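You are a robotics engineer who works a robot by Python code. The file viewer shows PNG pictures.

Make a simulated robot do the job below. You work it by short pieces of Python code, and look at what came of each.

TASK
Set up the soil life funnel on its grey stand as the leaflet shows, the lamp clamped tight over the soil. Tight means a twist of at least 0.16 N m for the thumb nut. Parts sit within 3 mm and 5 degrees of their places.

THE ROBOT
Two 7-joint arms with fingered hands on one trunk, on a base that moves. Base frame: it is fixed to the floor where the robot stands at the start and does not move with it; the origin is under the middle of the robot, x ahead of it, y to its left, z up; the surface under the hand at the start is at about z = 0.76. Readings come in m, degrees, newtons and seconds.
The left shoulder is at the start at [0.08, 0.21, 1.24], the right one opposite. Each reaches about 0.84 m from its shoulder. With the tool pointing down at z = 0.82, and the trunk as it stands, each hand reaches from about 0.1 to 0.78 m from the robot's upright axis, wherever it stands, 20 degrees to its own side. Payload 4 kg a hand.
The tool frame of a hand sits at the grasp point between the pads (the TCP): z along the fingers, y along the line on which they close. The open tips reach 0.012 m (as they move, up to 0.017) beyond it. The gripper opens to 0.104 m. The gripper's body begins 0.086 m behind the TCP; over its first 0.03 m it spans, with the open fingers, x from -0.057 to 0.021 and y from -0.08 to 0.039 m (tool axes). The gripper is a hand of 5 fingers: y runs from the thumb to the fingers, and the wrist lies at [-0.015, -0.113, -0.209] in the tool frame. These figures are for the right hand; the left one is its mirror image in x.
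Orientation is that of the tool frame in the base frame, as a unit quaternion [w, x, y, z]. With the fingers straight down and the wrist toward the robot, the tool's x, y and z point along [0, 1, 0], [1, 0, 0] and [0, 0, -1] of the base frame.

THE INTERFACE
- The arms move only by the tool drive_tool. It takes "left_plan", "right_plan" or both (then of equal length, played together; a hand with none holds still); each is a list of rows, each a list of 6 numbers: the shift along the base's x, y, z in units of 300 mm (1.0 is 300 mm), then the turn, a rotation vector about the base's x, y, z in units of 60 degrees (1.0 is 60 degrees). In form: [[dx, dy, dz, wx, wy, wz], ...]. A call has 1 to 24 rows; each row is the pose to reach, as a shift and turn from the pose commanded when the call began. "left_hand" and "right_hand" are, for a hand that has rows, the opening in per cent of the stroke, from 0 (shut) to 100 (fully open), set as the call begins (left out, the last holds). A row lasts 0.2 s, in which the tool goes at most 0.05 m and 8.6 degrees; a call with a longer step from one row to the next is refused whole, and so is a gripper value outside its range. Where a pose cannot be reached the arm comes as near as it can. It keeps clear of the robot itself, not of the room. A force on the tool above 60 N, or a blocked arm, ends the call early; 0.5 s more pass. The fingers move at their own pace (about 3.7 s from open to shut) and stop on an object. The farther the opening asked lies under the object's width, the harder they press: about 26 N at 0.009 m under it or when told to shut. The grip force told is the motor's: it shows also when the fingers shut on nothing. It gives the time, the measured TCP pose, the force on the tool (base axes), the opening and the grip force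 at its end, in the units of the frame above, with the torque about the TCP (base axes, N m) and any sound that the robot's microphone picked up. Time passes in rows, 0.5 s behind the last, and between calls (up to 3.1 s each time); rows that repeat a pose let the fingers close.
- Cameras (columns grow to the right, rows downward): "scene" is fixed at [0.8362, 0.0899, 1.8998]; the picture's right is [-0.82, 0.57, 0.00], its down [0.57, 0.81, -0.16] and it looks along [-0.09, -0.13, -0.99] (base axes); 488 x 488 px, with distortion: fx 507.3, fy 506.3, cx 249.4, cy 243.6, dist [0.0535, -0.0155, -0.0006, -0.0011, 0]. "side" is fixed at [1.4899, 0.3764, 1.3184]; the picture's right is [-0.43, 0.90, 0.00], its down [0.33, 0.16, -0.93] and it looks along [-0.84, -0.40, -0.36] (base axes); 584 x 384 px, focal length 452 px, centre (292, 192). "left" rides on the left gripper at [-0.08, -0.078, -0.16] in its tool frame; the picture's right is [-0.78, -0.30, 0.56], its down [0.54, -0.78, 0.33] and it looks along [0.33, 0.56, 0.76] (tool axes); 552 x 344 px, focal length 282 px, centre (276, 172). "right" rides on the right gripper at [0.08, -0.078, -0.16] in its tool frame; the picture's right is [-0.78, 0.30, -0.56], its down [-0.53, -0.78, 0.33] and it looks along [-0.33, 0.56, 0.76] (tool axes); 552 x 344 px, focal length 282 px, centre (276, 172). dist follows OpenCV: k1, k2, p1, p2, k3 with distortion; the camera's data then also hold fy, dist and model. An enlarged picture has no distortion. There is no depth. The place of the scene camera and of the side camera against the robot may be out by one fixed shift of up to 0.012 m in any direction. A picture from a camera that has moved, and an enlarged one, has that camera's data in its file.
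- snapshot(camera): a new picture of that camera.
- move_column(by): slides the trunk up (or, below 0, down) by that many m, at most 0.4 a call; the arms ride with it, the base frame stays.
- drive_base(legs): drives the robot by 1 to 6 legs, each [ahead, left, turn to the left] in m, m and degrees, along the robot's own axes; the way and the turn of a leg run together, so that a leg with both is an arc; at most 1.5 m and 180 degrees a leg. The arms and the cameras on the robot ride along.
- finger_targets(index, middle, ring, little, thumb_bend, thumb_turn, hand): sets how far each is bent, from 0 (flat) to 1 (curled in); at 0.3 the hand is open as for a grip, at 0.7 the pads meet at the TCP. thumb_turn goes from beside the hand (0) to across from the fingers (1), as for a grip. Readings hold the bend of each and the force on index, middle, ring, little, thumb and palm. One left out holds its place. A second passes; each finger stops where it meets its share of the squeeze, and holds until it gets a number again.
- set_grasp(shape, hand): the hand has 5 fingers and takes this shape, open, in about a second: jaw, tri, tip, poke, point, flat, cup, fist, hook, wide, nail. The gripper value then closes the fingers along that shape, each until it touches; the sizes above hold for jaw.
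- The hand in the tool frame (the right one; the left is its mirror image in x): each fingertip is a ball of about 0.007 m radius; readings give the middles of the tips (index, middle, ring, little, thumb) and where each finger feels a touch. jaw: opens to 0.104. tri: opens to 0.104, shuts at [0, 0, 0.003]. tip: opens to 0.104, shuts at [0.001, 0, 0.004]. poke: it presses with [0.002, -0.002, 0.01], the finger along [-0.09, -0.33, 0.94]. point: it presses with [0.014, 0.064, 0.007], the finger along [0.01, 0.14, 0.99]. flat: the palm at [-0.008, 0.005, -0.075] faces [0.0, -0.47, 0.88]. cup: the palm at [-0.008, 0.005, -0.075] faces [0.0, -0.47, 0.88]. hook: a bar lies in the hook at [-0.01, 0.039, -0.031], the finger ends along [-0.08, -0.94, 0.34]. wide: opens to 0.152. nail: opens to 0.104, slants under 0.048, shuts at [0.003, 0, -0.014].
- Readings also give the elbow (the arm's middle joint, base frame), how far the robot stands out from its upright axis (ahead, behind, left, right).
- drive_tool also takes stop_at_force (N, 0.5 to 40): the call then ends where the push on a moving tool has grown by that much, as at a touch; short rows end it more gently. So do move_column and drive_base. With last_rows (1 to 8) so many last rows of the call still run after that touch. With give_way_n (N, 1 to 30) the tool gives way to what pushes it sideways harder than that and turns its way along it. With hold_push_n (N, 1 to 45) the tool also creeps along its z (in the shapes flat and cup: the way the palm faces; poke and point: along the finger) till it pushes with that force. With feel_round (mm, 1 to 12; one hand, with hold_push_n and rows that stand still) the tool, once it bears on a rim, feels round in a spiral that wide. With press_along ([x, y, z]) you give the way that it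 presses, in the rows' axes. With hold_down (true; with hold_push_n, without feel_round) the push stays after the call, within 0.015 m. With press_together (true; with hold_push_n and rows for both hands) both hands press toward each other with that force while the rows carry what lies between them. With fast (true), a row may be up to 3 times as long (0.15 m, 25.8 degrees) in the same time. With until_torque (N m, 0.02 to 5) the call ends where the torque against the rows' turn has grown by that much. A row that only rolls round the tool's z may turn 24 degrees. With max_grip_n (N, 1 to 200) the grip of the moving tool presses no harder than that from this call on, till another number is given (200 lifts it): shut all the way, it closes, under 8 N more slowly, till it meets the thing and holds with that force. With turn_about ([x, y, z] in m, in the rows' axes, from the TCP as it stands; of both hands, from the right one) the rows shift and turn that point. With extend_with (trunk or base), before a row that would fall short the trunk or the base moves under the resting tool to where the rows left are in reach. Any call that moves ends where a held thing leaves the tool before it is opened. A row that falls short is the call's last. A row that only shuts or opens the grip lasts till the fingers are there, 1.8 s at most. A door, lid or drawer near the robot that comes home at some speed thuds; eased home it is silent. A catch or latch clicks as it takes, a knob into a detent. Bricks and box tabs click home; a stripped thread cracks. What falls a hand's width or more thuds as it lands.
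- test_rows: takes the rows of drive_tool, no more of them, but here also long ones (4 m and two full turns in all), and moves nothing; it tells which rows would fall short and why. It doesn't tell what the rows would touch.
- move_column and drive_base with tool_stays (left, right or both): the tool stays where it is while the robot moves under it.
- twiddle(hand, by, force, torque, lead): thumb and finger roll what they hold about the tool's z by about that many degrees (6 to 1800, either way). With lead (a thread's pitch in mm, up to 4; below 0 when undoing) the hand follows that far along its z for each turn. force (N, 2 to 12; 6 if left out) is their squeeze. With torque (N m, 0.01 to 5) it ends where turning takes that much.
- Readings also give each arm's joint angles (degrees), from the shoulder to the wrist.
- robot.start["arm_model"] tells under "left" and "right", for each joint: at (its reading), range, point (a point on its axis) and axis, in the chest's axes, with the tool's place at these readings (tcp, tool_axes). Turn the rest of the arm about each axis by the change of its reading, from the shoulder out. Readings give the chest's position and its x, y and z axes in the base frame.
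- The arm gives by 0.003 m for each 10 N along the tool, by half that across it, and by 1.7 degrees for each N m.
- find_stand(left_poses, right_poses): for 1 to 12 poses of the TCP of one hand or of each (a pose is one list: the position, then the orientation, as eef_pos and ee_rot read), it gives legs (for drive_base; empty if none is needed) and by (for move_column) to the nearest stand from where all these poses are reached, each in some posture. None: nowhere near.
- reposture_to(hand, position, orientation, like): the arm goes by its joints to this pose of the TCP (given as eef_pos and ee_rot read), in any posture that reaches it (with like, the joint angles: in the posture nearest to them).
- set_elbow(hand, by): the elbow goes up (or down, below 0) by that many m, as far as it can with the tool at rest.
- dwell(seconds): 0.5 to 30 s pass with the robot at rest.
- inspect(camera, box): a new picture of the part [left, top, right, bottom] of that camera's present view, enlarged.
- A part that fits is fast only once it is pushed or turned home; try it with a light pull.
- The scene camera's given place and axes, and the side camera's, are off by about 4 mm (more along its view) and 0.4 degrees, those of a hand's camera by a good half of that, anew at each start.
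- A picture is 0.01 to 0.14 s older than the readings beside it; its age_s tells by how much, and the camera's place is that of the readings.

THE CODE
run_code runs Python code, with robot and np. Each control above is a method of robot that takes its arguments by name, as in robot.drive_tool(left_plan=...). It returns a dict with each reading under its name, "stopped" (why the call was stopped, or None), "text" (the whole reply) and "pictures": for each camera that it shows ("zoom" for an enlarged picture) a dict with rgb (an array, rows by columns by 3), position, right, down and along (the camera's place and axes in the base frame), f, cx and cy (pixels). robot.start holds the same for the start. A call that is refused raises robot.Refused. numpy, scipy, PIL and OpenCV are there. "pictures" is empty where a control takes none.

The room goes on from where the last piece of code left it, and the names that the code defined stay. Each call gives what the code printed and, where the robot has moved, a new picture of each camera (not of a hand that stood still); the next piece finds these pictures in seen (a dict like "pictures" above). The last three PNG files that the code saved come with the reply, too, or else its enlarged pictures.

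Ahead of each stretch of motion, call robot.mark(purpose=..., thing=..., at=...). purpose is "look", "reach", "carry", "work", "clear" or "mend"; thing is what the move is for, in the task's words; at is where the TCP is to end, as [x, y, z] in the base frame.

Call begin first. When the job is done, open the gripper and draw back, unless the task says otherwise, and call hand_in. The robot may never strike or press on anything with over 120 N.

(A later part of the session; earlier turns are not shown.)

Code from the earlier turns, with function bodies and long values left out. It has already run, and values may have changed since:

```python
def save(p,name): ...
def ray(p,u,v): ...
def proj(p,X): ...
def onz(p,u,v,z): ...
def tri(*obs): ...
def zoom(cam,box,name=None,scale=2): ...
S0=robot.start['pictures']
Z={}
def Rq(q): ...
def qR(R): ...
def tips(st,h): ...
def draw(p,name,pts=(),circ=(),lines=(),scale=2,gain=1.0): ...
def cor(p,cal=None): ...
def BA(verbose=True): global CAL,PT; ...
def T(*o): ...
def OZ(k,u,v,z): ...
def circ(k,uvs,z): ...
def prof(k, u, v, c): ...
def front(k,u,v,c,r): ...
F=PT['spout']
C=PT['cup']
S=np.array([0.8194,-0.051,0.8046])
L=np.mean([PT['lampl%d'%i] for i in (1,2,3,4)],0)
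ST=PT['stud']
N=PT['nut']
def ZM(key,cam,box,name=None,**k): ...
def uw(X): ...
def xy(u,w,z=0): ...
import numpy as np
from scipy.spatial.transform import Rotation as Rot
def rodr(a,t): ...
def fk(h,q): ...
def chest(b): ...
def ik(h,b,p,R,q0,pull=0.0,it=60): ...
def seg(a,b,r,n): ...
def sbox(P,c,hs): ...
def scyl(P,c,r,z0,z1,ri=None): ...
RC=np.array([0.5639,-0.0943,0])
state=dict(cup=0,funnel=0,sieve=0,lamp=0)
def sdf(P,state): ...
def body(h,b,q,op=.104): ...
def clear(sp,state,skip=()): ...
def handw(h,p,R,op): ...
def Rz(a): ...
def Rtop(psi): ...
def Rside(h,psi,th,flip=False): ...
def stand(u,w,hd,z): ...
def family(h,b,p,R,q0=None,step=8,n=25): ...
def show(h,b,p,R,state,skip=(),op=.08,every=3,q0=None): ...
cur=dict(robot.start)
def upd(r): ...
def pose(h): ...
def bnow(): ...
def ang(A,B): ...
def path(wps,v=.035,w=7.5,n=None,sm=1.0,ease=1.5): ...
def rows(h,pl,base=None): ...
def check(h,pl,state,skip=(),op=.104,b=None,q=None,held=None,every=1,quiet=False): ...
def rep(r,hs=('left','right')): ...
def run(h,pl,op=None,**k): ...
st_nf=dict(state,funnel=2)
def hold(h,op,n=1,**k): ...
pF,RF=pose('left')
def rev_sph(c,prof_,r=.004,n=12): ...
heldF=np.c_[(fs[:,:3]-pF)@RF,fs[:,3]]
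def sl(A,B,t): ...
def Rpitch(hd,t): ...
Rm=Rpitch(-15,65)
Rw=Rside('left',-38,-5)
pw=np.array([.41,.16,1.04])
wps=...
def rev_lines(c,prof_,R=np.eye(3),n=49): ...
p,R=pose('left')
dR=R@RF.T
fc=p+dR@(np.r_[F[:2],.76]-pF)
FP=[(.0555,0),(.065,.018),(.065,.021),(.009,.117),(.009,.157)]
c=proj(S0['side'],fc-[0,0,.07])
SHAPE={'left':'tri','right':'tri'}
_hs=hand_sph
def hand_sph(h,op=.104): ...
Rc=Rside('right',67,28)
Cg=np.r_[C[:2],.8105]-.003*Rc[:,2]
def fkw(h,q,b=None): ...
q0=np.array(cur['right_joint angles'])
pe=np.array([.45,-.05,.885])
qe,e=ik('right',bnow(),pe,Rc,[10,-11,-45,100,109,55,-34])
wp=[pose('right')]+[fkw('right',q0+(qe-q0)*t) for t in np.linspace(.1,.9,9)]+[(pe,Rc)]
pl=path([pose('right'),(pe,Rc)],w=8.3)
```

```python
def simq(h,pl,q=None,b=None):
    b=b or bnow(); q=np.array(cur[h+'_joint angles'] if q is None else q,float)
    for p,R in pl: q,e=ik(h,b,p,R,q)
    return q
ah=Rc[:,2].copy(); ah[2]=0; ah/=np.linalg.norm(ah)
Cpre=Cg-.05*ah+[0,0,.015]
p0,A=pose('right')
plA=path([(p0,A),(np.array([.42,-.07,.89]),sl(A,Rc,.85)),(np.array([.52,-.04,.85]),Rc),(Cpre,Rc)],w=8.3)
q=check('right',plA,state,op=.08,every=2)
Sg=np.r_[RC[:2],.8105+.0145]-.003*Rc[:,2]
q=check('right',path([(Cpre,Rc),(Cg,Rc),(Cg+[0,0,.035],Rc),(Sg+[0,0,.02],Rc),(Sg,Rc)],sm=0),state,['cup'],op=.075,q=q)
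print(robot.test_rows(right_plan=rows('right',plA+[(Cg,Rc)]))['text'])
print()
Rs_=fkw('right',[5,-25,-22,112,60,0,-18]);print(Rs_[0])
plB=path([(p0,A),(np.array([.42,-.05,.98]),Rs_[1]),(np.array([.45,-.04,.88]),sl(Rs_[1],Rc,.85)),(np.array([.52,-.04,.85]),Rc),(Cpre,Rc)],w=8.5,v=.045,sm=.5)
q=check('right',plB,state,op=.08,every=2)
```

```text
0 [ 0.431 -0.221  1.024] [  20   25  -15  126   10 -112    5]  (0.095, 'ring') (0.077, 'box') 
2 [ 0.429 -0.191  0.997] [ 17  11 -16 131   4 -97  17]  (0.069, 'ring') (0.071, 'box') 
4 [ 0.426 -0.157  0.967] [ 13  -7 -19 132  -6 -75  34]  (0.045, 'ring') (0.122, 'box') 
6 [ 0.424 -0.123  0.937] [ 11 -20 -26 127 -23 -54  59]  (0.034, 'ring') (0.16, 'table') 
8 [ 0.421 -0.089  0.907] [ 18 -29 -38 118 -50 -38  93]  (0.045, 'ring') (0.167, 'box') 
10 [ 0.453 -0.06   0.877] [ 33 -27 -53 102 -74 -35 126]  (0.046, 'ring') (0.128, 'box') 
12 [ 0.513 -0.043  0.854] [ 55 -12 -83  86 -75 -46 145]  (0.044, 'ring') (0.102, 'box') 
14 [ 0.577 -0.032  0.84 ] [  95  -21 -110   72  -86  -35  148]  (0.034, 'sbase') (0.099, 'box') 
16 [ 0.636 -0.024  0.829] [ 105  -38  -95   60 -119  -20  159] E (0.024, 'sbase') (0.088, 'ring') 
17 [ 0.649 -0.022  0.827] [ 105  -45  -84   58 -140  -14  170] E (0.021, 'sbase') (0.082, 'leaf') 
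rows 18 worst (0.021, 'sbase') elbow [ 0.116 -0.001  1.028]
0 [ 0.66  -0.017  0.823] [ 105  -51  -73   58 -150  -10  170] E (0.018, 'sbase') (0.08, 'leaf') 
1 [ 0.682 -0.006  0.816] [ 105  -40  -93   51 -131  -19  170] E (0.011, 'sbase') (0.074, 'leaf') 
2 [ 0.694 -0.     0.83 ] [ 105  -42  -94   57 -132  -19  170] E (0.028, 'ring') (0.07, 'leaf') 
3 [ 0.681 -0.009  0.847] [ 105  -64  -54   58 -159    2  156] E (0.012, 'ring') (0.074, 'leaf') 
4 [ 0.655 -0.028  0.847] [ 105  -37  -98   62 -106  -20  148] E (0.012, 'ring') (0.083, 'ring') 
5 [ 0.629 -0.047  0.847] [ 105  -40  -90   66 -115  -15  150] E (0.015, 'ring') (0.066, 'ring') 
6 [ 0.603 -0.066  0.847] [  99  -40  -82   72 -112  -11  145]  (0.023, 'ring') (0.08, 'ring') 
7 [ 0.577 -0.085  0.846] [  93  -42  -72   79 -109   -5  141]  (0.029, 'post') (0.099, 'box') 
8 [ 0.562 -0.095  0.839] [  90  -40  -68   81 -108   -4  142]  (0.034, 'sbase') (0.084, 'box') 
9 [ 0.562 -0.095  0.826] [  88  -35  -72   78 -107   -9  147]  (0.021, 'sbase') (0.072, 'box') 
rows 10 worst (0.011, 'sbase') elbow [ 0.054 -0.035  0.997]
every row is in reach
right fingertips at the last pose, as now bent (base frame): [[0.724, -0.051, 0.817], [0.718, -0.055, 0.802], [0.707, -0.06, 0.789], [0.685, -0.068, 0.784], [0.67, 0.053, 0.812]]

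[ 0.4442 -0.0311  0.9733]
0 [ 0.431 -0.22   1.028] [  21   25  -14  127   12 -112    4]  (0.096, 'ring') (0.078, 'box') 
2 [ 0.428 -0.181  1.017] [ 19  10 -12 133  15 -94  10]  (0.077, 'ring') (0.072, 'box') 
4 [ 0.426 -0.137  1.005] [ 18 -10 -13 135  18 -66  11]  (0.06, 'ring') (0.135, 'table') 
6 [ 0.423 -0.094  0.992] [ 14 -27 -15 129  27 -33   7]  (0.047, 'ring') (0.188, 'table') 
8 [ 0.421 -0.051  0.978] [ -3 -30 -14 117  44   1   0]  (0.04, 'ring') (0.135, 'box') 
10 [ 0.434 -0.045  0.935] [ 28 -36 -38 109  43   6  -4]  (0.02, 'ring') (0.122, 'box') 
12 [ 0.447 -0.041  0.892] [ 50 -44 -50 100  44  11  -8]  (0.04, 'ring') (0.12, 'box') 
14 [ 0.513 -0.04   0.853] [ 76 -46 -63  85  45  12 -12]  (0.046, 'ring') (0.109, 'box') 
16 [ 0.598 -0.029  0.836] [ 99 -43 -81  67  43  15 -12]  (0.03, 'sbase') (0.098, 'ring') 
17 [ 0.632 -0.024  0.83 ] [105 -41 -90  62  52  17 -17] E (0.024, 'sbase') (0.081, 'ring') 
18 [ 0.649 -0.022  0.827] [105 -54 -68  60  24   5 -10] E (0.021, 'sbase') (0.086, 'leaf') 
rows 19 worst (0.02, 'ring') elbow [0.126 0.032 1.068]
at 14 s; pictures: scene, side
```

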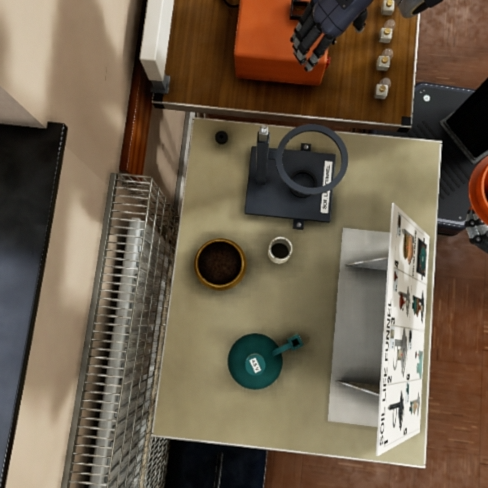

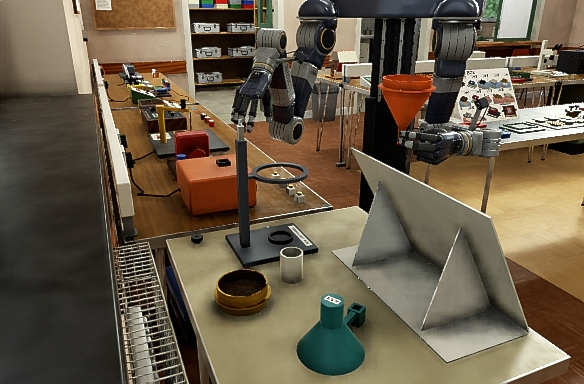

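```python
import time
pL,RL=pose('left')
hsL,armL,_=body('left',bnow(),cur['left_joint angles'],.015)
other=np.r_[hsL,armL,np.c_[pL+heldF[:,:3]@RL.T,heldF[:,3]]]
from scipy.spatial.distance import cdist
def ss(a,b): return float((cdist(a[:,:3],b[:,:3])-a[:,3:4]-b[:,3]).min())
def mk(x):
    Ra=Rot.from_rotvec(x[3:6]).as_matrix()@Rs_[1]; Rb=Rot.from_rotvec(x[9:12]).as_matrix()@Rc
    return path([(p0,A),(x[0:3],Ra),(x[6:9],Rb),(Cpre-[.06,.005,-.012],Rc),(Cpre,Rc)],w=8.4,v=.04,ease=1)
def cost(x):
    pl=mk(x); q=q0.copy(); c=0.0; b=bnow(); L_=0
    for p,R in pl:
        q2,e=ik('right',b,p,R,q,it=8); c+=max(0,np.abs(q2-q).max()-14)*.2+e*300; L_+=np.linalg.norm(q2-q); q=q2
        hw=handw('right',p,R,.08); c+=300*max(0,.03-clear(hw,state,['sbase','cup'])[0])+300*max(0,.04-ss(hw,other))
    return c+L_/20+np.linalg.norm(q-np.array([-18,25,-30,55,115,48,-15]))/6
x=np.array([.45,-.02,1.03,0,0,0,.46,-.05,.89,0,0,0.]); sg=np.array([.015]*3+[.07]*3+[.015]*3+[.07]*3)
rng=np.random.default_rng(0); best=cost(x); t0=time.time();n=0
while time.time()-t0<40:
    y=x+sg*rng.normal(size=12)*(rng.random(12)<.4)*rng.choice([.4,1,2]); c=cost(y);n+=1
    if c<best: best,x=c,y
print(n,best,x); plA=mk(x); q=check('right',plA,state,op=.08); print(min(ss(handw('right',p,R,.08),other) for p,R in plA))
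q=check('right',path([(Cpre,Rc),(Cg,Rc),(Cg+[0,0,.03],Rc),(Sg+[0,0,.017],Rc),(Sg,Rc)],sm=0),state,['cup'],op=.075,q=q)
```

```text
1048 20.278647217617007 [ 0.4471  0.0305  0.9804  0.1019 -0.2085  0.0836  0.4646  0.0425  0.8445
  0.1015 -0.2746  0.3466]
0 [ 0.432 -0.215  1.028] [  20   25  -14  127   13 -111    5]  (0.093, 'ring') (0.077, 'box') 
1 [ 0.434 -0.189  1.023] [  19   18  -13  130   14 -102    8]  (0.079, 'ring') (0.067, 'box') 
2 [ 0.435 -0.163  1.018] [ 18   9 -13 132  16 -91  10]  (0.069, 'ring') (0.074, 'box') 
3 [ 0.437 -0.137  1.013] [ 16   0 -14 133  17 -77  11]  (0.06, 'ring') (0.098, 'box') 
4 [ 0.439 -0.111  1.008] [ 15  -8 -15 132  18 -62  12]  (0.053, 'ring') (0.13, 'table') 
5 [ 0.44  -0.085  1.003] [ 13 -16 -17 129  21 -47  11]  (0.049, 'ring') (0.147, 'table') 
6 [ 0.442 -0.059  0.998] [ 11 -20 -18 125  25 -31   8]  (0.047, 'ring') (0.162, 'table') 
7 [ 0.443 -0.033  0.993] [  5 -22 -19 119  33 -16   4]  (0.046, 'ring') (0.159, 'box') 
8 [ 0.445 -0.007  0.988] [-10 -21 -13 111  42   1   1]  (0.041, 'ring') (0.128, 'box') 
9 [0.447 0.019 0.98 ] [-25 -17  -8 102  42  18   7]  (0.041, 'ring') (0.096, 'box') 
10 [0.451 0.033 0.953] [-24 -14 -13  94  46  28   9]  (0.042, 'ring') (0.077, 'box') 
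11 [0.455 0.036 0.921] [-21 -12 -18  89  55  32   8]  (0.035, 'ring') (0.071, 'box') 
12 [0.459 0.039 0.889] [-20 -10 -22  83  64  36   8]  (0.045, 'ring') (0.07, 'box') 
13 [0.465 0.04  0.859] [-19  -7 -26  78  73  39   9]  (0.044, 'leaf') (0.069, 'box') 
14 [0.492 0.027 0.844] [-17  -3 -28  76  86  42   1]  (0.042, 'table') (0.067, 'box') 
15 [0.525 0.009 0.842] [-16   2 -28  75  99  45 -10]  (0.032, 'sbase') (0.068, 'box') 
16 [ 0.558 -0.009  0.84 ] [-16   8 -27  73 110  50 -18]  (0.031, 'sbase') (0.072, 'box') 
17 [ 0.593 -0.023  0.837] [-16  15 -26  67 117  53 -22]  (0.031, 'sbase') (0.073, 'box') 
18 [ 0.63  -0.023  0.831] [-17  22 -25  58 119  51 -21]  (0.025, 'sbase') (0.074, 'ring') 
19 [ 0.649 -0.022  0.827] [-17  26 -25  52 119  50 -19]  (0.021, 'sbase') (0.061, 'ring') 
rows 20 worst (0.021, 'sbase') elbow [ 0.192 -0.185  0.962]
0.12029392272834681
0 [ 0.66  -0.017  0.823] [-18  29 -25  48 118  49 -16]  (0.018, 'sbase') (0.057, 'ring') 
1 [ 0.681 -0.006  0.816] [-20  35 -25  38 118  48 -11]  (0.011, 'sbase') (0.05, 'leaf') 
2 [ 0.694 -0.     0.828] [-21  38 -25  35 119  48 -12]  (0.027, 'sbase') (0.038, 'leaf') 
3 [ 0.68  -0.011  0.842] [-19  33 -24  46 121  49 -19]  (0.016, 'ring') (0.04, 'ring') 
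4 [ 0.654 -0.029  0.842] [-16  26 -24  56 121  50 -23]  (0.016, 'ring') (0.048, 'ring') 
5 [ 0.629 -0.047  0.843] [-13  19 -24  64 120  49 -26]  (0.019, 'ring') (0.062, 'ring') 
6 [ 0.603 -0.065  0.843] [-10  13 -24  71 119  48 -29]  (0.024, 'post') (0.072, 'box') 
7 [ 0.578 -0.083  0.843] [ -8   6 -23  78 118  46 -31]  (0.029, 'post') (0.072, 'box') 
8 [ 0.562 -0.095  0.839] [ -6   2 -22  81 116  44 -31]  (0.033, 'sbase') (0.066, 'box') 
9 [ 0.562 -0.095  0.826] [ -6   2 -22  78 114  43 -28]  (0.021, 'sbase') (0.056, 'box') 
rows 10 worst (0.011, 'sbase') elbow [ 0.076 -0.218  0.939]
at 14 s; pictures: none, as the robot has not moved
```

```python
t=robot.test_rows(right_plan=rows('right',plA));print(t['text'])
if t['text'].startswith('every'):
    robot.mark(purpose='reach',thing='cup',at=[float(x) for x in Cg])
    upd(robot.set_grasp(shape='tri',hand='right'))
    r=run('right',plA,op=72); print(cur['right_fingertips'])
    tp=tips(cur,'right')
    ZM('si1','side',[245,195,345,290],'a.png',circ=[(x,.007) for x in tp],gain=1.4)
    ZM('sc1','scene',[245,185,335,275],'b.png',circ=[(x,.007) for x in tp],gain=1.4)
    p=dict(robot.snapshot(camera='right')['pictures']['right'],cam='right'); draw(cor(p),'c.png',lines=rev_lines([C[0],C[1],.76],[(.025,0),(.025,.065)])+rev_lines([RC[0],RC[1],.7835],[(.026,0),(.032,0)]),gain=1.5)
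```

```text
every row is in reach
right fingertips at the last pose, as now bent (base frame): [[0.679, -0.072, 0.832], [0.673, -0.076, 0.817], [0.662, -0.081, 0.804], [0.64, -0.09, 0.799], [0.625, 0.031, 0.827]]
t 19.7 stopped None chest [0.0019, 0.0017, 1.2402]
right [0.6478, -0.0226, 0.8288] [-0.116, 0.835, 0.191, 0.502] F [-0.8, -0.1, -0.5] T [-0.04, 0.0, -0.02] w 0.0779 0.0 [0.0, 0.1, 0.0, 0.0, 0.1, 0.0] q [-18.1, 25.1, -22.2, 53.8, 117.8, 49.3, -19.7] el [0.1895, -0.1839, 0.9586]
 err mm [-1.  -0.7  1.9] deg 0.18
[[0.0095, 0.0441, 0.004], [-0.0091, 0.0442, 0.0039], [-0.0247, -0.0072, -0.0555], [-0.0359, -0.0076, -0.0623], [0.0001, -0.0455, 0.0031]]
at 20 s; pictures: scene, right, side, a.png, b.png, c.png
```

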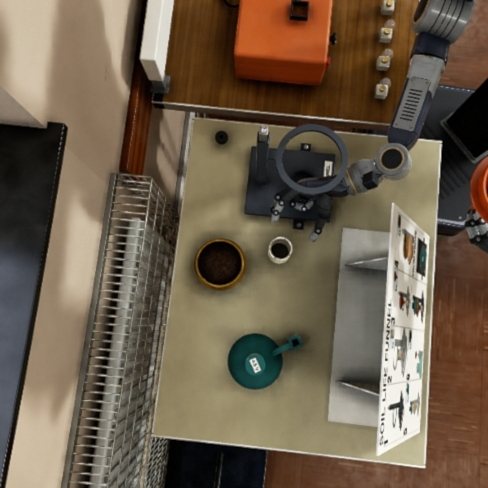

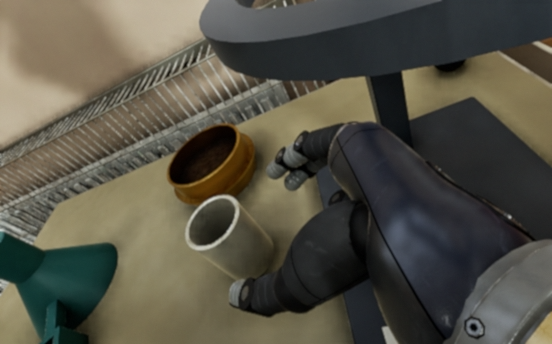

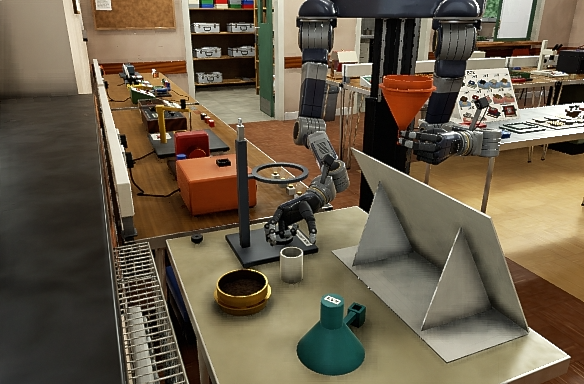

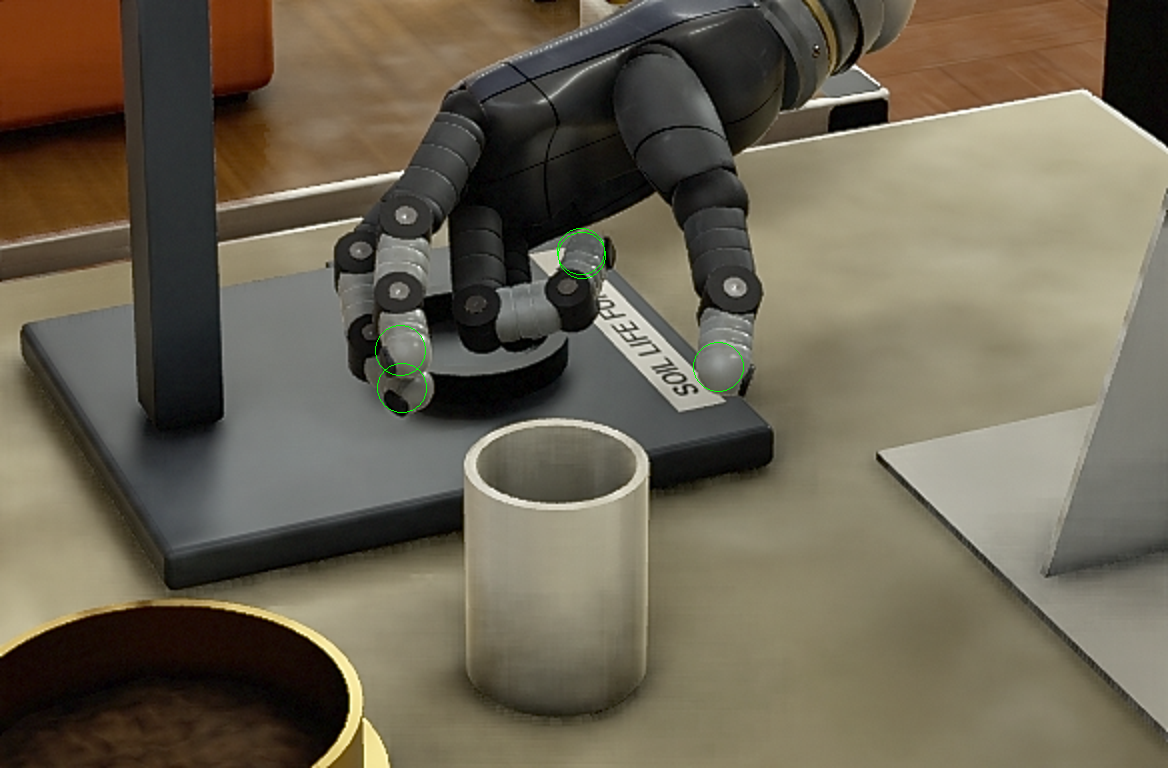

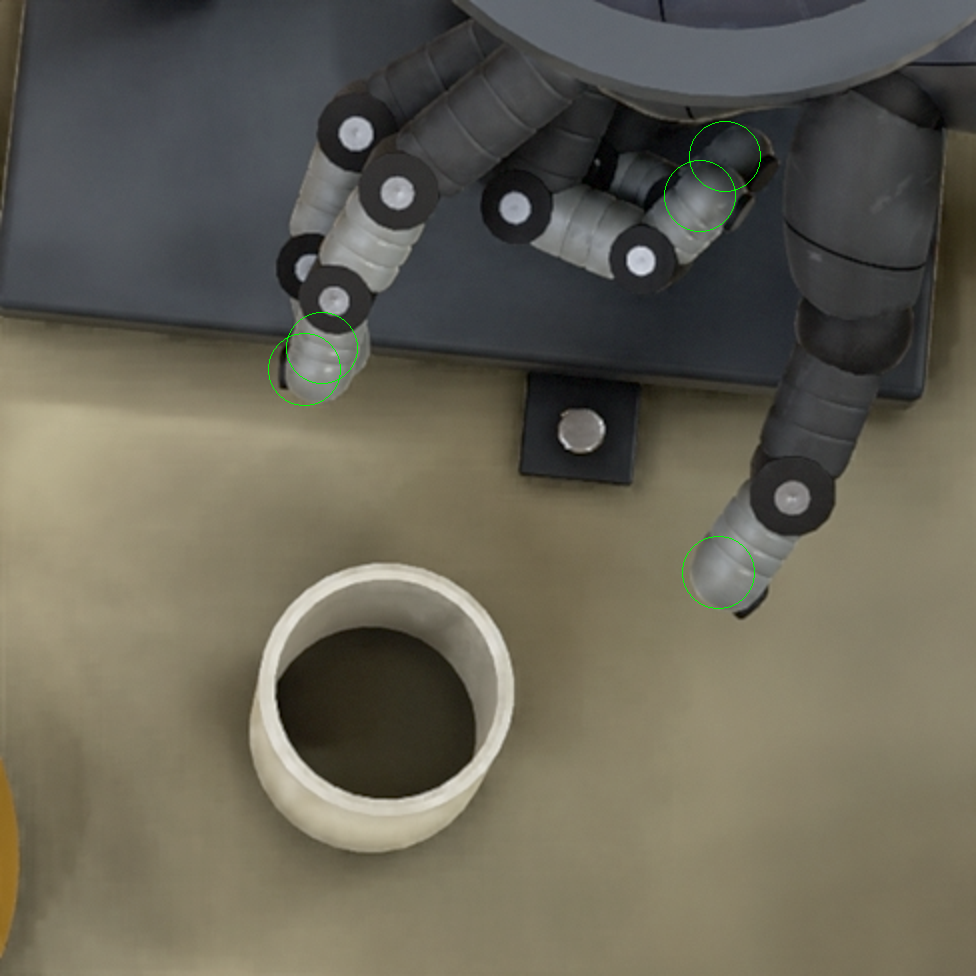

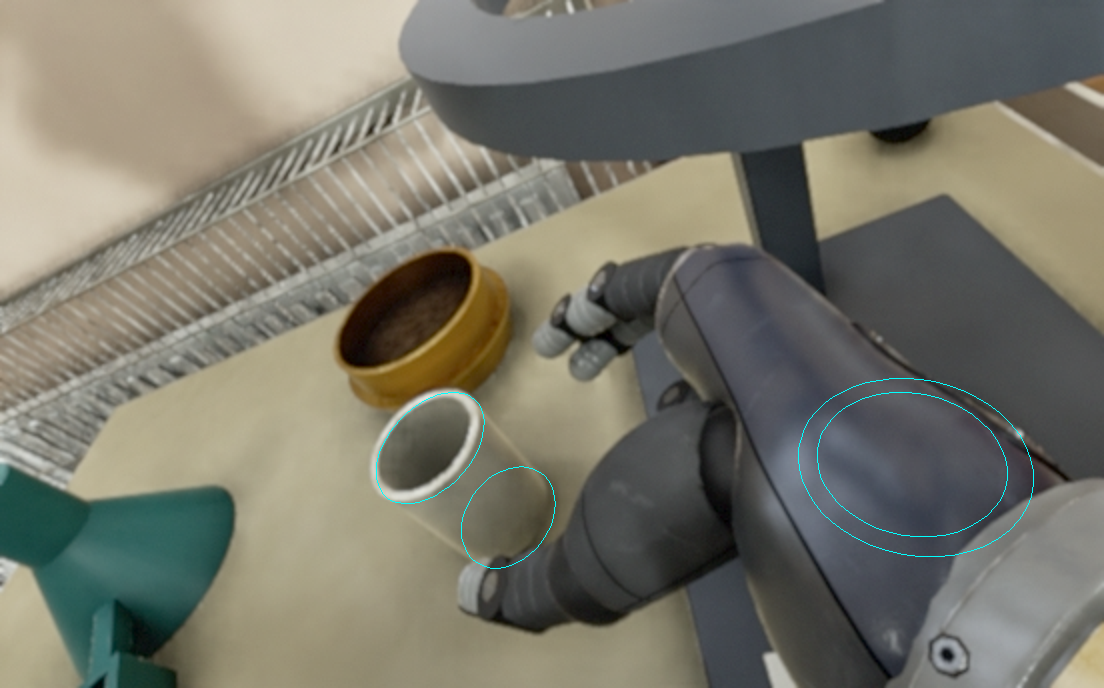

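```python
Cg=np.r_[C[:2],.8095]-.0035*Rc[:,2]
r=run('right',path([pose('right'),(Cg,Rc)],v=.022),op=62)
r=hold('right',0,max_grip_n=12); print(cur.get('right_touch'))
ZM('si1','side',[255,215,335,290],'a.png',lines=rev_lines([C[0],C[1],.76],[(.025,0),(.025,.065)]),gain=1.4)
```

```text
t 21.2 stopped None chest [0.0021, 0.0018, 1.2402]
right [0.6944, -0.0006, 0.8096] [-0.113, 0.837, 0.191, 0.501] F [0.6, 0.0, -0.3] T [0.01, 0.01, 0.03] w 0.0626 0.0 [0.0, 0.0, 0.1, 0.0, 0.0, 0.0] q [-23.2, 38.4, -22.6, 30.6, 114.5, 46.4, -7.3] el [0.2399, -0.1498, 0.9908]
 err mm [ 0.9 -0.2 -1.5] deg 0.26
t 22.9 stopped None chest [0.0021, 0.0018, 1.2402]
right [0.6943, -0.0009, 0.8095] [-0.112, 0.837, 0.19, 0.5] F [0.7, 0.6, 0.0] T [0.01, 0.03, 0.0] w 0.0421 11.4 [5.5, 5.9, 0.1, 0.1, 11.2, 0.0] q [-23.1, 38.4, -22.6, 30.6, 114.5, 46.4, -7.4] el [0.2417, -0.1496, 0.994]
[[0.0083, 0.0282, 0.0045], [-0.0087, 0.0271, 0.0044], [-0.025, -0.0069, -0.0596], [-0.0357, -0.0072, -0.0662], [-0.0003, -0.0299, 0.0027]]
[[0.0081, 0.0235, 0.003], [-0.0075, 0.0236, 0.0049], None, None, [0.0009, -0.025, 0.0043]]
at 23 s; pictures: scene, right, side, a.png
```

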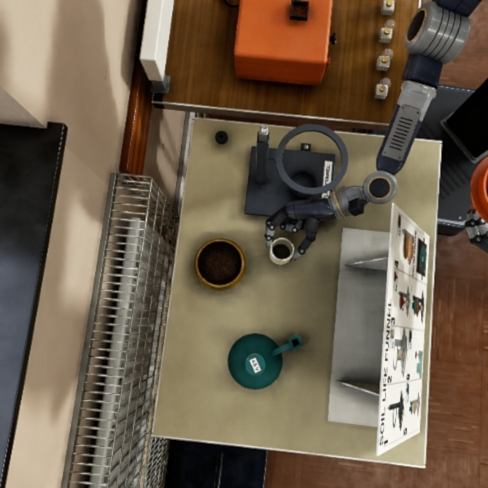

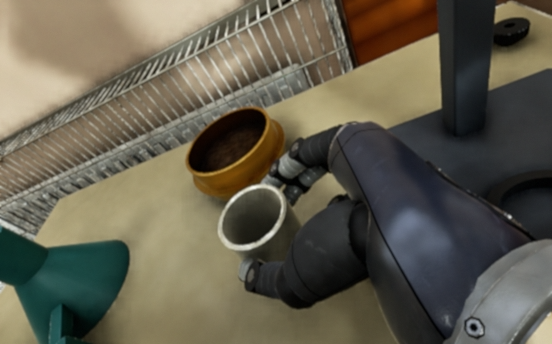

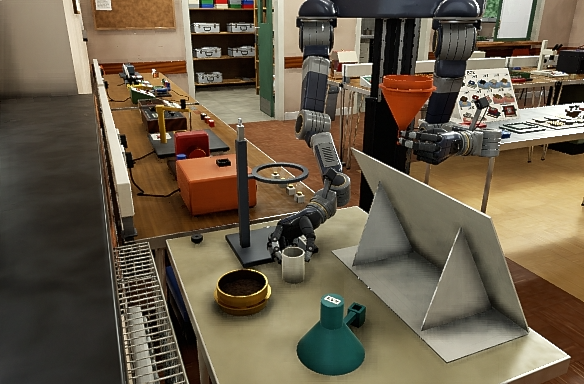

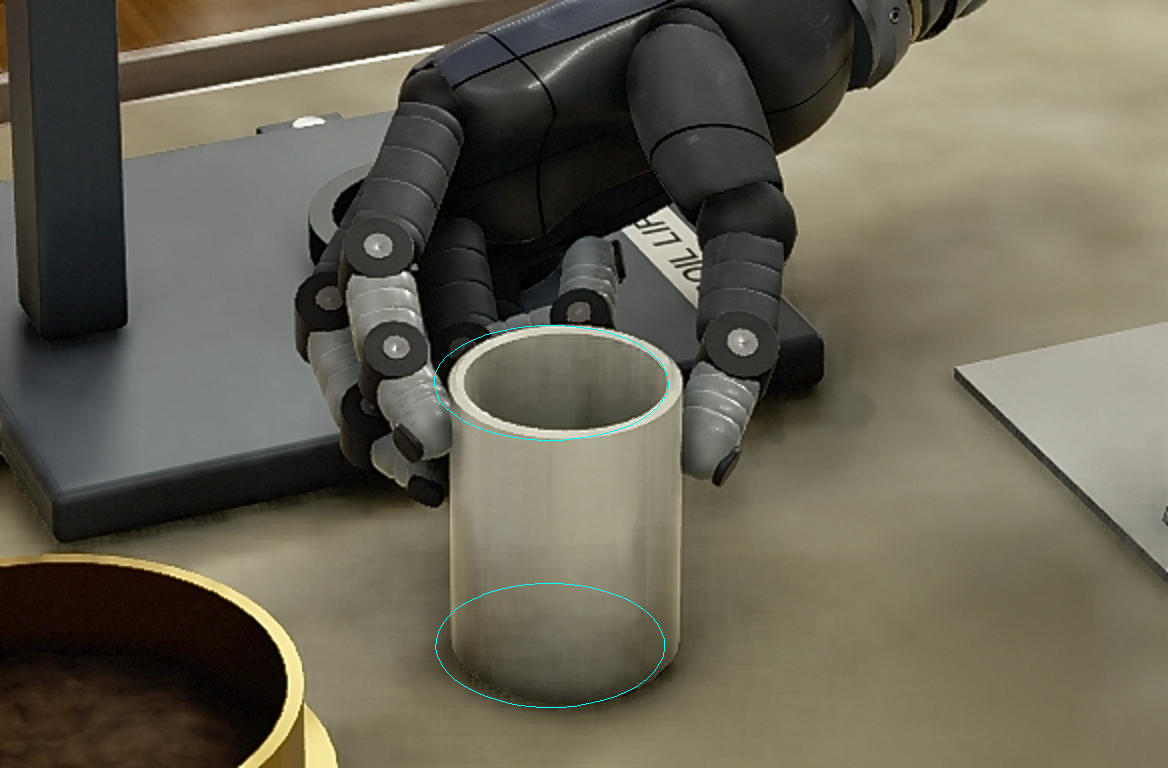

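```python
pC,RC_=pose('right')
cupc=np.r_[C[:2],.76]+0.003*np.array(cor(Z['si1'])['right'])
cup_t=RC_.T@(cupc-pC)
tgt=np.r_[RC[:2],.7915]-RC_@cup_t
pl=path([(pC,RC_),(pC+[-.003,0,.03],RC_),(pC+[-.05,-.028,.034],RC_),(tgt+[0,0,.002],RC_)],v=.025,sm=.6)
cs_=rev_sph(cupc,[(.025,.764),(.025,.82)]); heldC=np.c_[(cs_[:,:3]-pC)@RC_,cs_[:,3]]
check('right',pl,state,['cup'],op=.045,held=heldC)
robot.mark(purpose='carry',thing='cup',at=[float(x) for x in tgt-[0,0,.017]])
r=run('right',pl)
p,R=pose('right'); cc=p+R@cup_t; print(cc)
LN=rev_lines(cc,[(.025,0),(.025,.065)])+rev_lines([RC[0],RC[1],.7835],[(.026,0),(.032,0)])
ZM('si1','side',[248,195,312,259],'a.png',lines=LN,gain=1.6)
ZM('sc1','scene',[263,138,344,219],'b.png',lines=LN,gain=1.6)
ZM('r1','right',[190,165,330,310],'c.png',lines=LN,gain=1.8)
```

```text
0 [ 0.693 -0.001  0.818] [-23  38 -22  33 116  47 -10]  (0.018, 'sbase') (0.041, 'leaf') (0.009, 'table')
1 [ 0.69  -0.002  0.836] [-22  36 -21  39 118  48 -16]  (0.023, 'ring') (0.037, 'leaf') (0.026, 'table')
2 [ 0.672 -0.013  0.841] [-20  30 -20  48 119  49 -21]  (0.017, 'ring') (0.045, 'ring') (0.032, 'table')
3 [ 0.652 -0.024  0.843] [-18  26 -20  56 119  50 -24]  (0.017, 'ring') (0.052, 'ring') (0.025, 'sbase')
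4 [ 0.634 -0.037  0.843] [-17  21 -20  62 119  50 -26]  (0.018, 'ring') (0.061, 'ring') (0.019, 'sbase')
5 [ 0.617 -0.052  0.843] [-15  16 -20  67 119  49 -28]  (0.02, 'ring') (0.07, 'ring') (0.019, 'sbase')
6 [ 0.601 -0.067  0.843] [-13  12 -20  72 118  48 -30]  (0.026, 'ring') (0.075, 'box') (0.019, 'sbase')
7 [ 0.584 -0.081  0.843] [-11   8 -19  77 118  46 -32]  (0.035, 'ring') (0.073, 'box') (0.019, 'sbase')
8 [ 0.57  -0.093  0.843] [-10   4 -18  80 117  45 -33]  (0.038, 'sbase') (0.071, 'box') (0.019, 'sbase')
9 [ 0.563 -0.099  0.843] [ -9   2 -18  82 117  44 -33]  (0.038, 'sbase') (0.07, 'box') (0.019, 'sbase')
rows 10 worst (0.017, 'ring') elbow [ 0.074 -0.215  0.94 ]
t 25.4 stopped None chest [0.0003, 0.0017, 1.24]
right [0.5642, -0.0988, 0.8441] [-0.113, 0.837, 0.191, 0.5] F [0.2, 0.3, -0.4] T [0.0, 0.07, -0.02] w 0.0412 11.9 [5.6, 5.8, 0.0, 0.0, 11.2, 0.1] q [-11.4, 2.2, -16.1, 82.3, 116.7, 44.1, -33.4] el [0.0729, -0.2175, 0.9408]
 err mm [1.  0.  1.1] deg 0.16
[ 0.5648 -0.0942  0.7946]
at 25 s; pictures: scene, right, side, a.png, b.png, c.png
```

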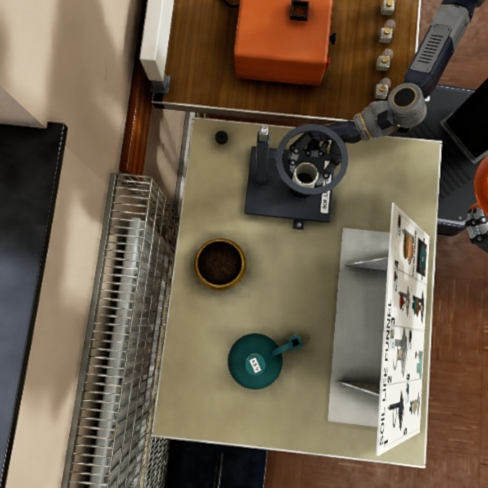

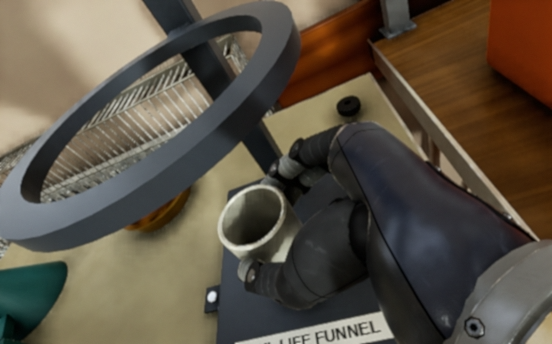

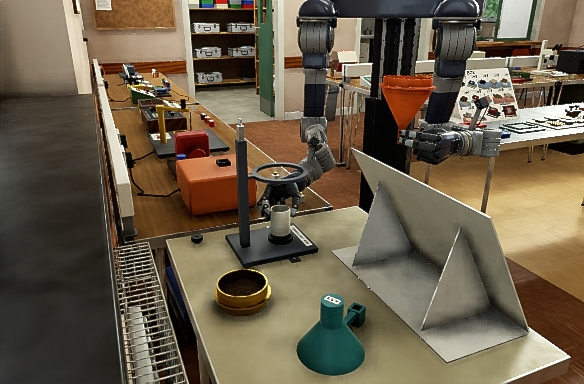

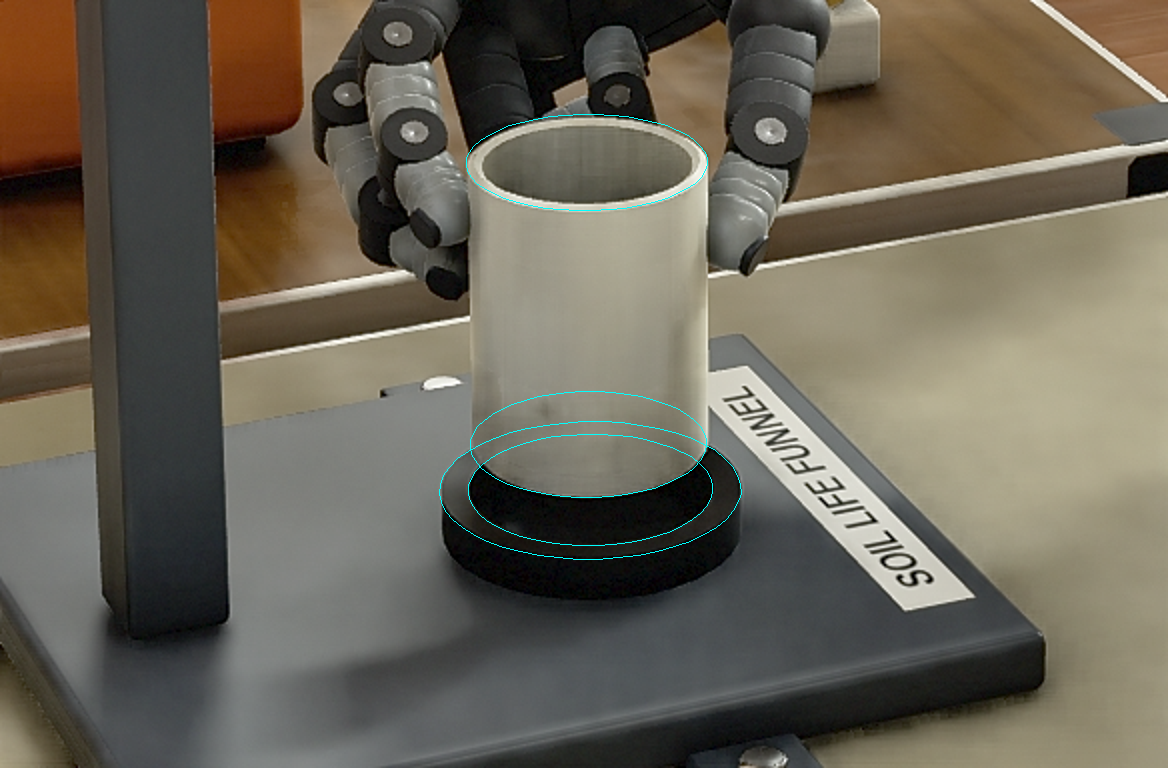

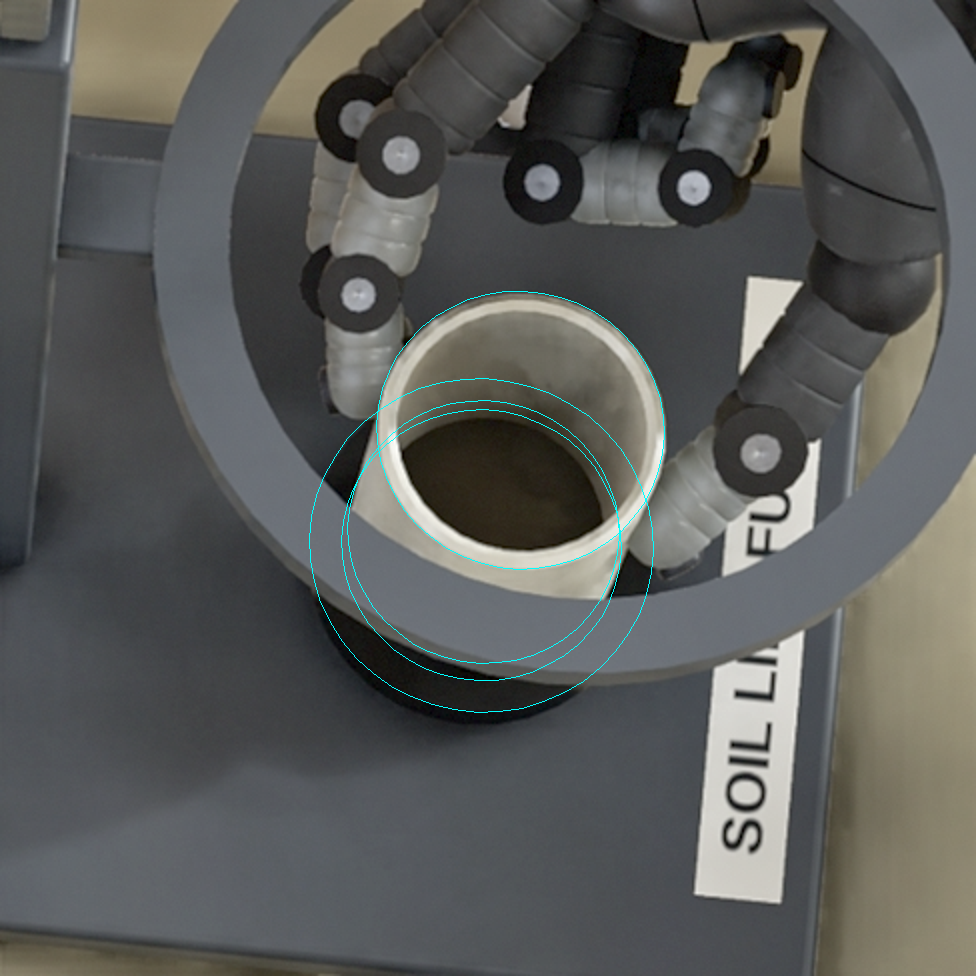

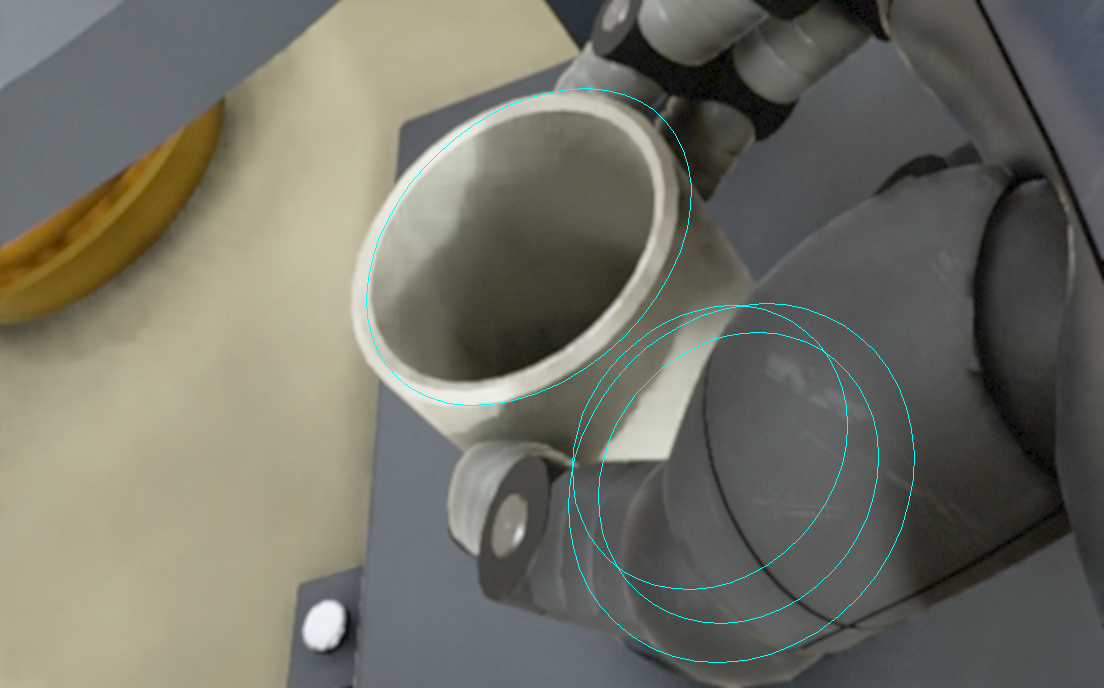

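```python
def rel(h,ds,op=None,**k):
    a={h+'_plan':[[float(x) for x in np.r_[np.array(d[:3])/.3,(np.array(d[3:6])/60 if len(d)>3 else np.zeros(3))]] for d in ds]}
    if op is not None: a[h+'_hand']=op
    p0_=pose(h)[0]; r=upd(robot.drive_tool(**a,**k)); rep(r,[h]); print(' moved mm',np.round((pose(h)[0]-p0_)*1000,1)); return r
r=rel('right',[[-.0012,-.0003,-z] for z in (.004,.008,.011,.014,.017,.019,.0205,.022)],stop_at_force=3)
LN=rev_lines([RC[0],RC[1],.7745],[(.025,.065)])+rev_lines([RC[0],RC[1],.7835],[(.026,0),(.032,0)])
ZM('si1','side',[248,195,312,259],'a.png',lines=LN,gain=1.6)
```

```text
t 27.2 stopped None chest [0.0002, 0.0018, 1.2401]
right [0.5625, -0.098, 0.8228] [-0.113, 0.837, 0.191, 0.501] F [0.2, -0.1, 1.2] T [0.0, 0.01, 0.0] w 0.0412 12.1 [5.6, 5.9, 0.0, 0.0, 11.5, 0.0] q [-11.4, 2.2, -16.1, 78.3, 112.8, 42.4, -28.0] el [0.0729, -0.2175, 0.9408]
 moved mm [ -1.7   0.8 -21.3]
at 27 s; pictures: scene, right, side, a.png
```

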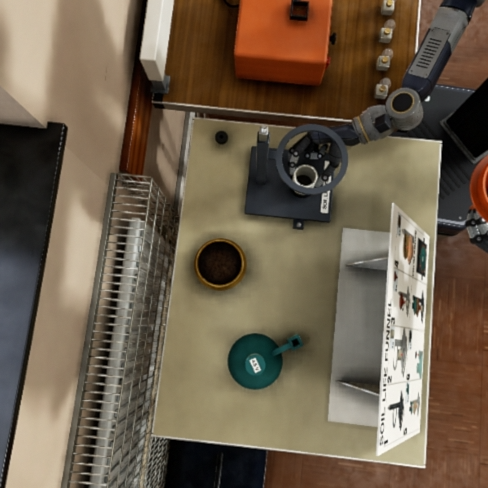

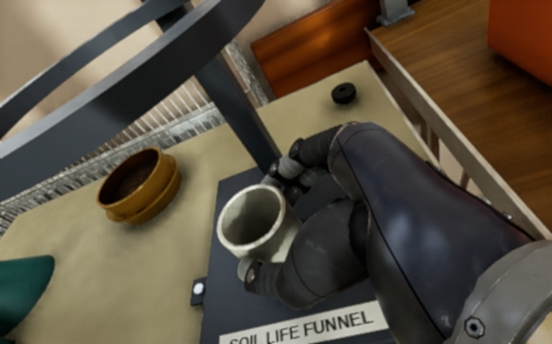

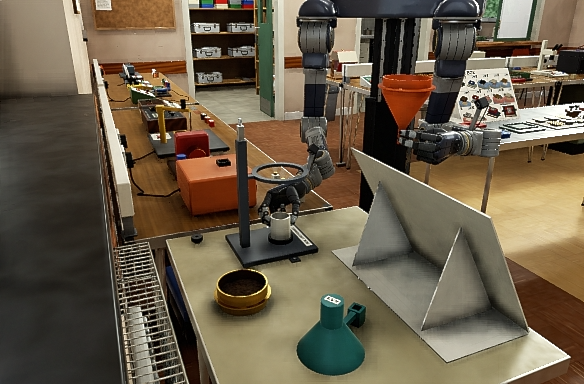

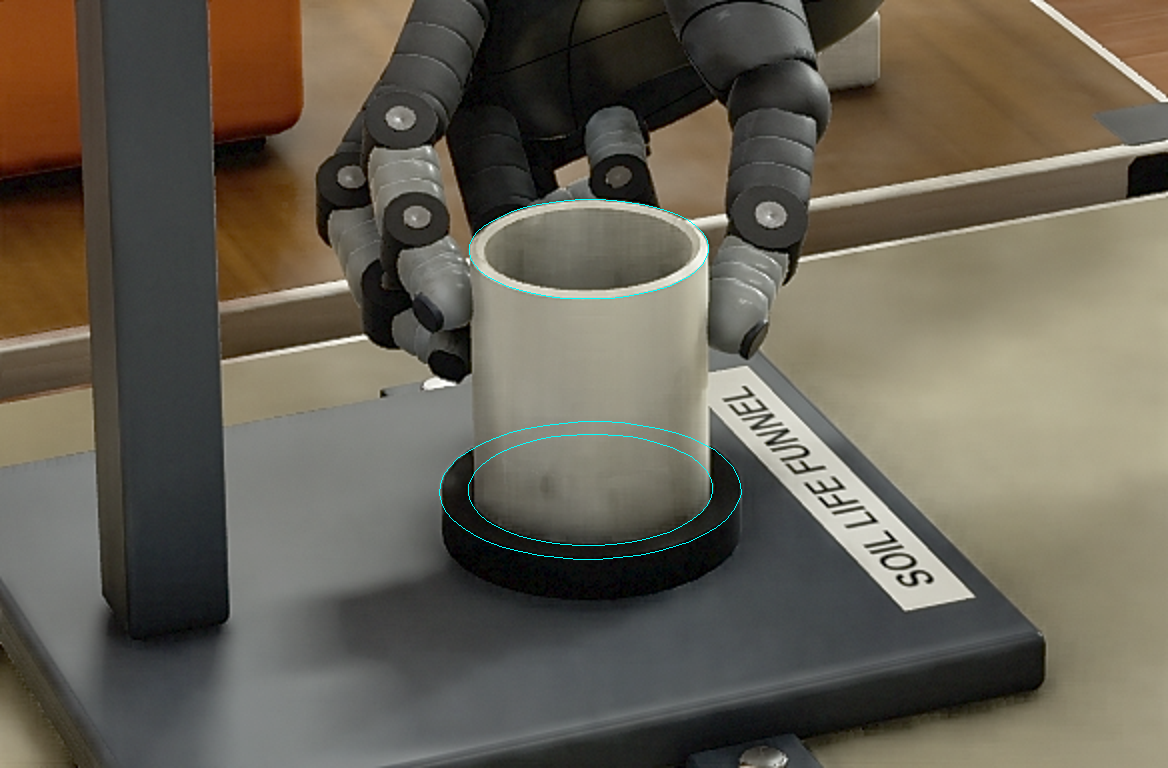

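```python
state['cup']=1
B=stand(.12,.52,0,1.39); s2=dict(state,funnel=1)
SHAPE['left']='jaw'
print('sieve');show('left',B,np.r_[S[:2],.796],Rtop(-30),s2,['sieve'],op=.125,every=8)
print('sieve place');show('left',B,np.r_[RC[:2],.998],Rtop(-75),s2,['sieve','funnel'],op=.125,every=8)
s3=dict(s2,sieve=1)
for ps in (-120,-150,-170):
    print('lamp',ps);show('left',B,np.r_[L[:2],.845],Rtop(ps),s3,['lamp'],op=.07,every=12,q0=[0,0,0,70,0,-30,100])
    show('left',B,np.r_[RC[:2],1.16],Rtop(ps+148.4),s3,['lamp'],op=.07,every=12)
print('lamp by right')
show('right',B,np.r_[L[:2],.845],Rtop(0),s3,['lamp'],op=.07,every=12)
print('nut');show('right',B,np.r_[N[:2],.772],Rtop(20),dict(s3,lamp=1),['table'],op=.045,every=8)
show('right',B,np.r_[ST[:2],1.10],Rtop(70),dict(s3,lamp=1),['post'],op=.045,every=8)
```

```text
sieve
 hand (0.03, 'table') n 49
     [  -7   60 -143   40   18  -12  110] [0.469 0.711 1.256] (0.136, 'lamp')
     [   3   49 -109   40   28  -18   59] [0.43  0.763 1.199] (0.116, 'leaf')
     [  2  33 -64  40  21 -25  20] [0.356 0.753 1.134] (0.048, 'leaf')
     [-18  25 -11  40  10 -29  -7] [0.307 0.699 1.111] (0.032, 'leaf')
     [-43  28  42  40  -1 -30 -30] [0.287 0.632 1.12 ] (0.033, 'leaf')
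     [-53  42  92  40 -15 -27 -62] [0.307 0.557 1.169] (0.062, 'leaf')
     [ -44   58  136   40  -27  -21 -102] [0.381 0.538 1.245] (0.111, 'leaf')
sieve place
 hand (0.021, 'post') n 48
     [ -26   95 -143   74   71   -9   53] [0.473 0.612 1.434] (0.139, 'post')
     [ -10   72 -105   74   61  -35   23] [0.486 0.7   1.301] (0.14, 'post')
     [-13  43 -65  74  40 -58  -2] [0.399 0.704 1.167] (0.09, 'leaf')
     [-38  30 -17  74  21 -68 -21] [0.308 0.652 1.121] (0.04, 'leaf')
     [-70  32  33  74   5 -72 -38] [0.239 0.589 1.128] (0.086, 'leaf')
     [-90  52  79  74 -18 -69 -63] [0.182 0.497 1.201] (0.139, 'leaf')
lamp -120
 hand (0.072, 'table') n 0
 hand (0.069, 'post') n 23
     [ -74   59   11   59  -51 -112   75] [0.262 0.492 1.217] (0.147, 'leaf')
     [ -97   79   75   59 -107  -84   69] [0.143 0.442 1.327] (0.29, 'leaf')
lamp -150
 hand (0.072, 'table') n 0
 hand (0.066, 'post') n 44
     [ -42  116 -136   77   92  -67  112] [0.405 0.567 1.537] (0.297, 'post')
     [ -29   79  -80   77   40 -103   96] [0.466 0.603 1.33 ] (0.267, 'leaf')
     [ -52   51  -24   77  -16 -110   61] [0.343 0.558 1.189] (0.102, 'leaf')
     [-91  56  41  77 -63 -90  36] [0.181 0.489 1.211] (0.186, 'leaf')
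lamp -170
 hand (0.072, 'table') n 0
 hand (0.066, 'post') n 44
     [ -36  120 -138   84   87  -51  100] [0.409 0.592 1.556] (0.292, 'post')
     [-22  79 -83  84  42 -91  81] [0.481 0.64  1.334] (0.276, 'leaf')
     [ -46   48  -26   84   -8 -103   44] [0.351 0.584 1.175] (0.088, 'leaf')
     [-90  52  41  84 -48 -87  15] [0.189 0.502 1.194] (0.168, 'leaf')
lamp by right
 hand (0.043, 'leaf') n 43
     [ -45   67 -144   36   70  -46  117] [0.41  0.5   1.287] (0.051, 'leaf')
     [-36  47 -77  36  11 -60  97] [0.386 0.42  1.181] (0.05, 'leaf')
     [-57  35  -1  36 -37 -56  76] [0.285 0.441 1.133] (0.03, 'leaf')
     [-80  46  74  36 -87 -40  65] [0.22  0.521 1.177] (0.031, 'leaf')
nut
 hand (0.002, 'ring') n 46
     [  37   50 -120   24  160  -17  -82] [0.379 0.154 1.205] (0.038, 'lamp')
     [ 39  43 -86  24 109 -22 -66] [0.345 0.167 1.169] (0.033, 'lamp')
     [ 33  35 -39  24  68 -31 -67] [0.328 0.213 1.136] (0.016, 'lamp')
     [ 18  33  13  24  36 -37 -76] [0.342 0.268 1.129] (-0.005, 'lamp')
     [  7  39  65  24   4 -40 -89] [0.382 0.307 1.151] (-0.017, 'lamp')
     [   7   49  114   24  -33  -38 -104] [0.432 0.302 1.199] (-0.004, 'lamp')
 hand (0.04, 'lamp') n 26
     [  57  105 -124   93  150  -36  -75] [0.344 0.061 1.478] (0.154, 'lamp')
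     [ 66  80 -98  93 108 -57 -52] [0.303 0.032 1.343] (0.154, 'lamp')
     [ 61  50 -65  93  77 -88 -50] [0.294 0.107 1.19 ] (0.129, 'lamp')
     [  35   33  -22   93   53 -110  -60] [0.318 0.22  1.129] (0.074, 'lamp')
at 27 s; pictures: none, as the robot has not moved
```

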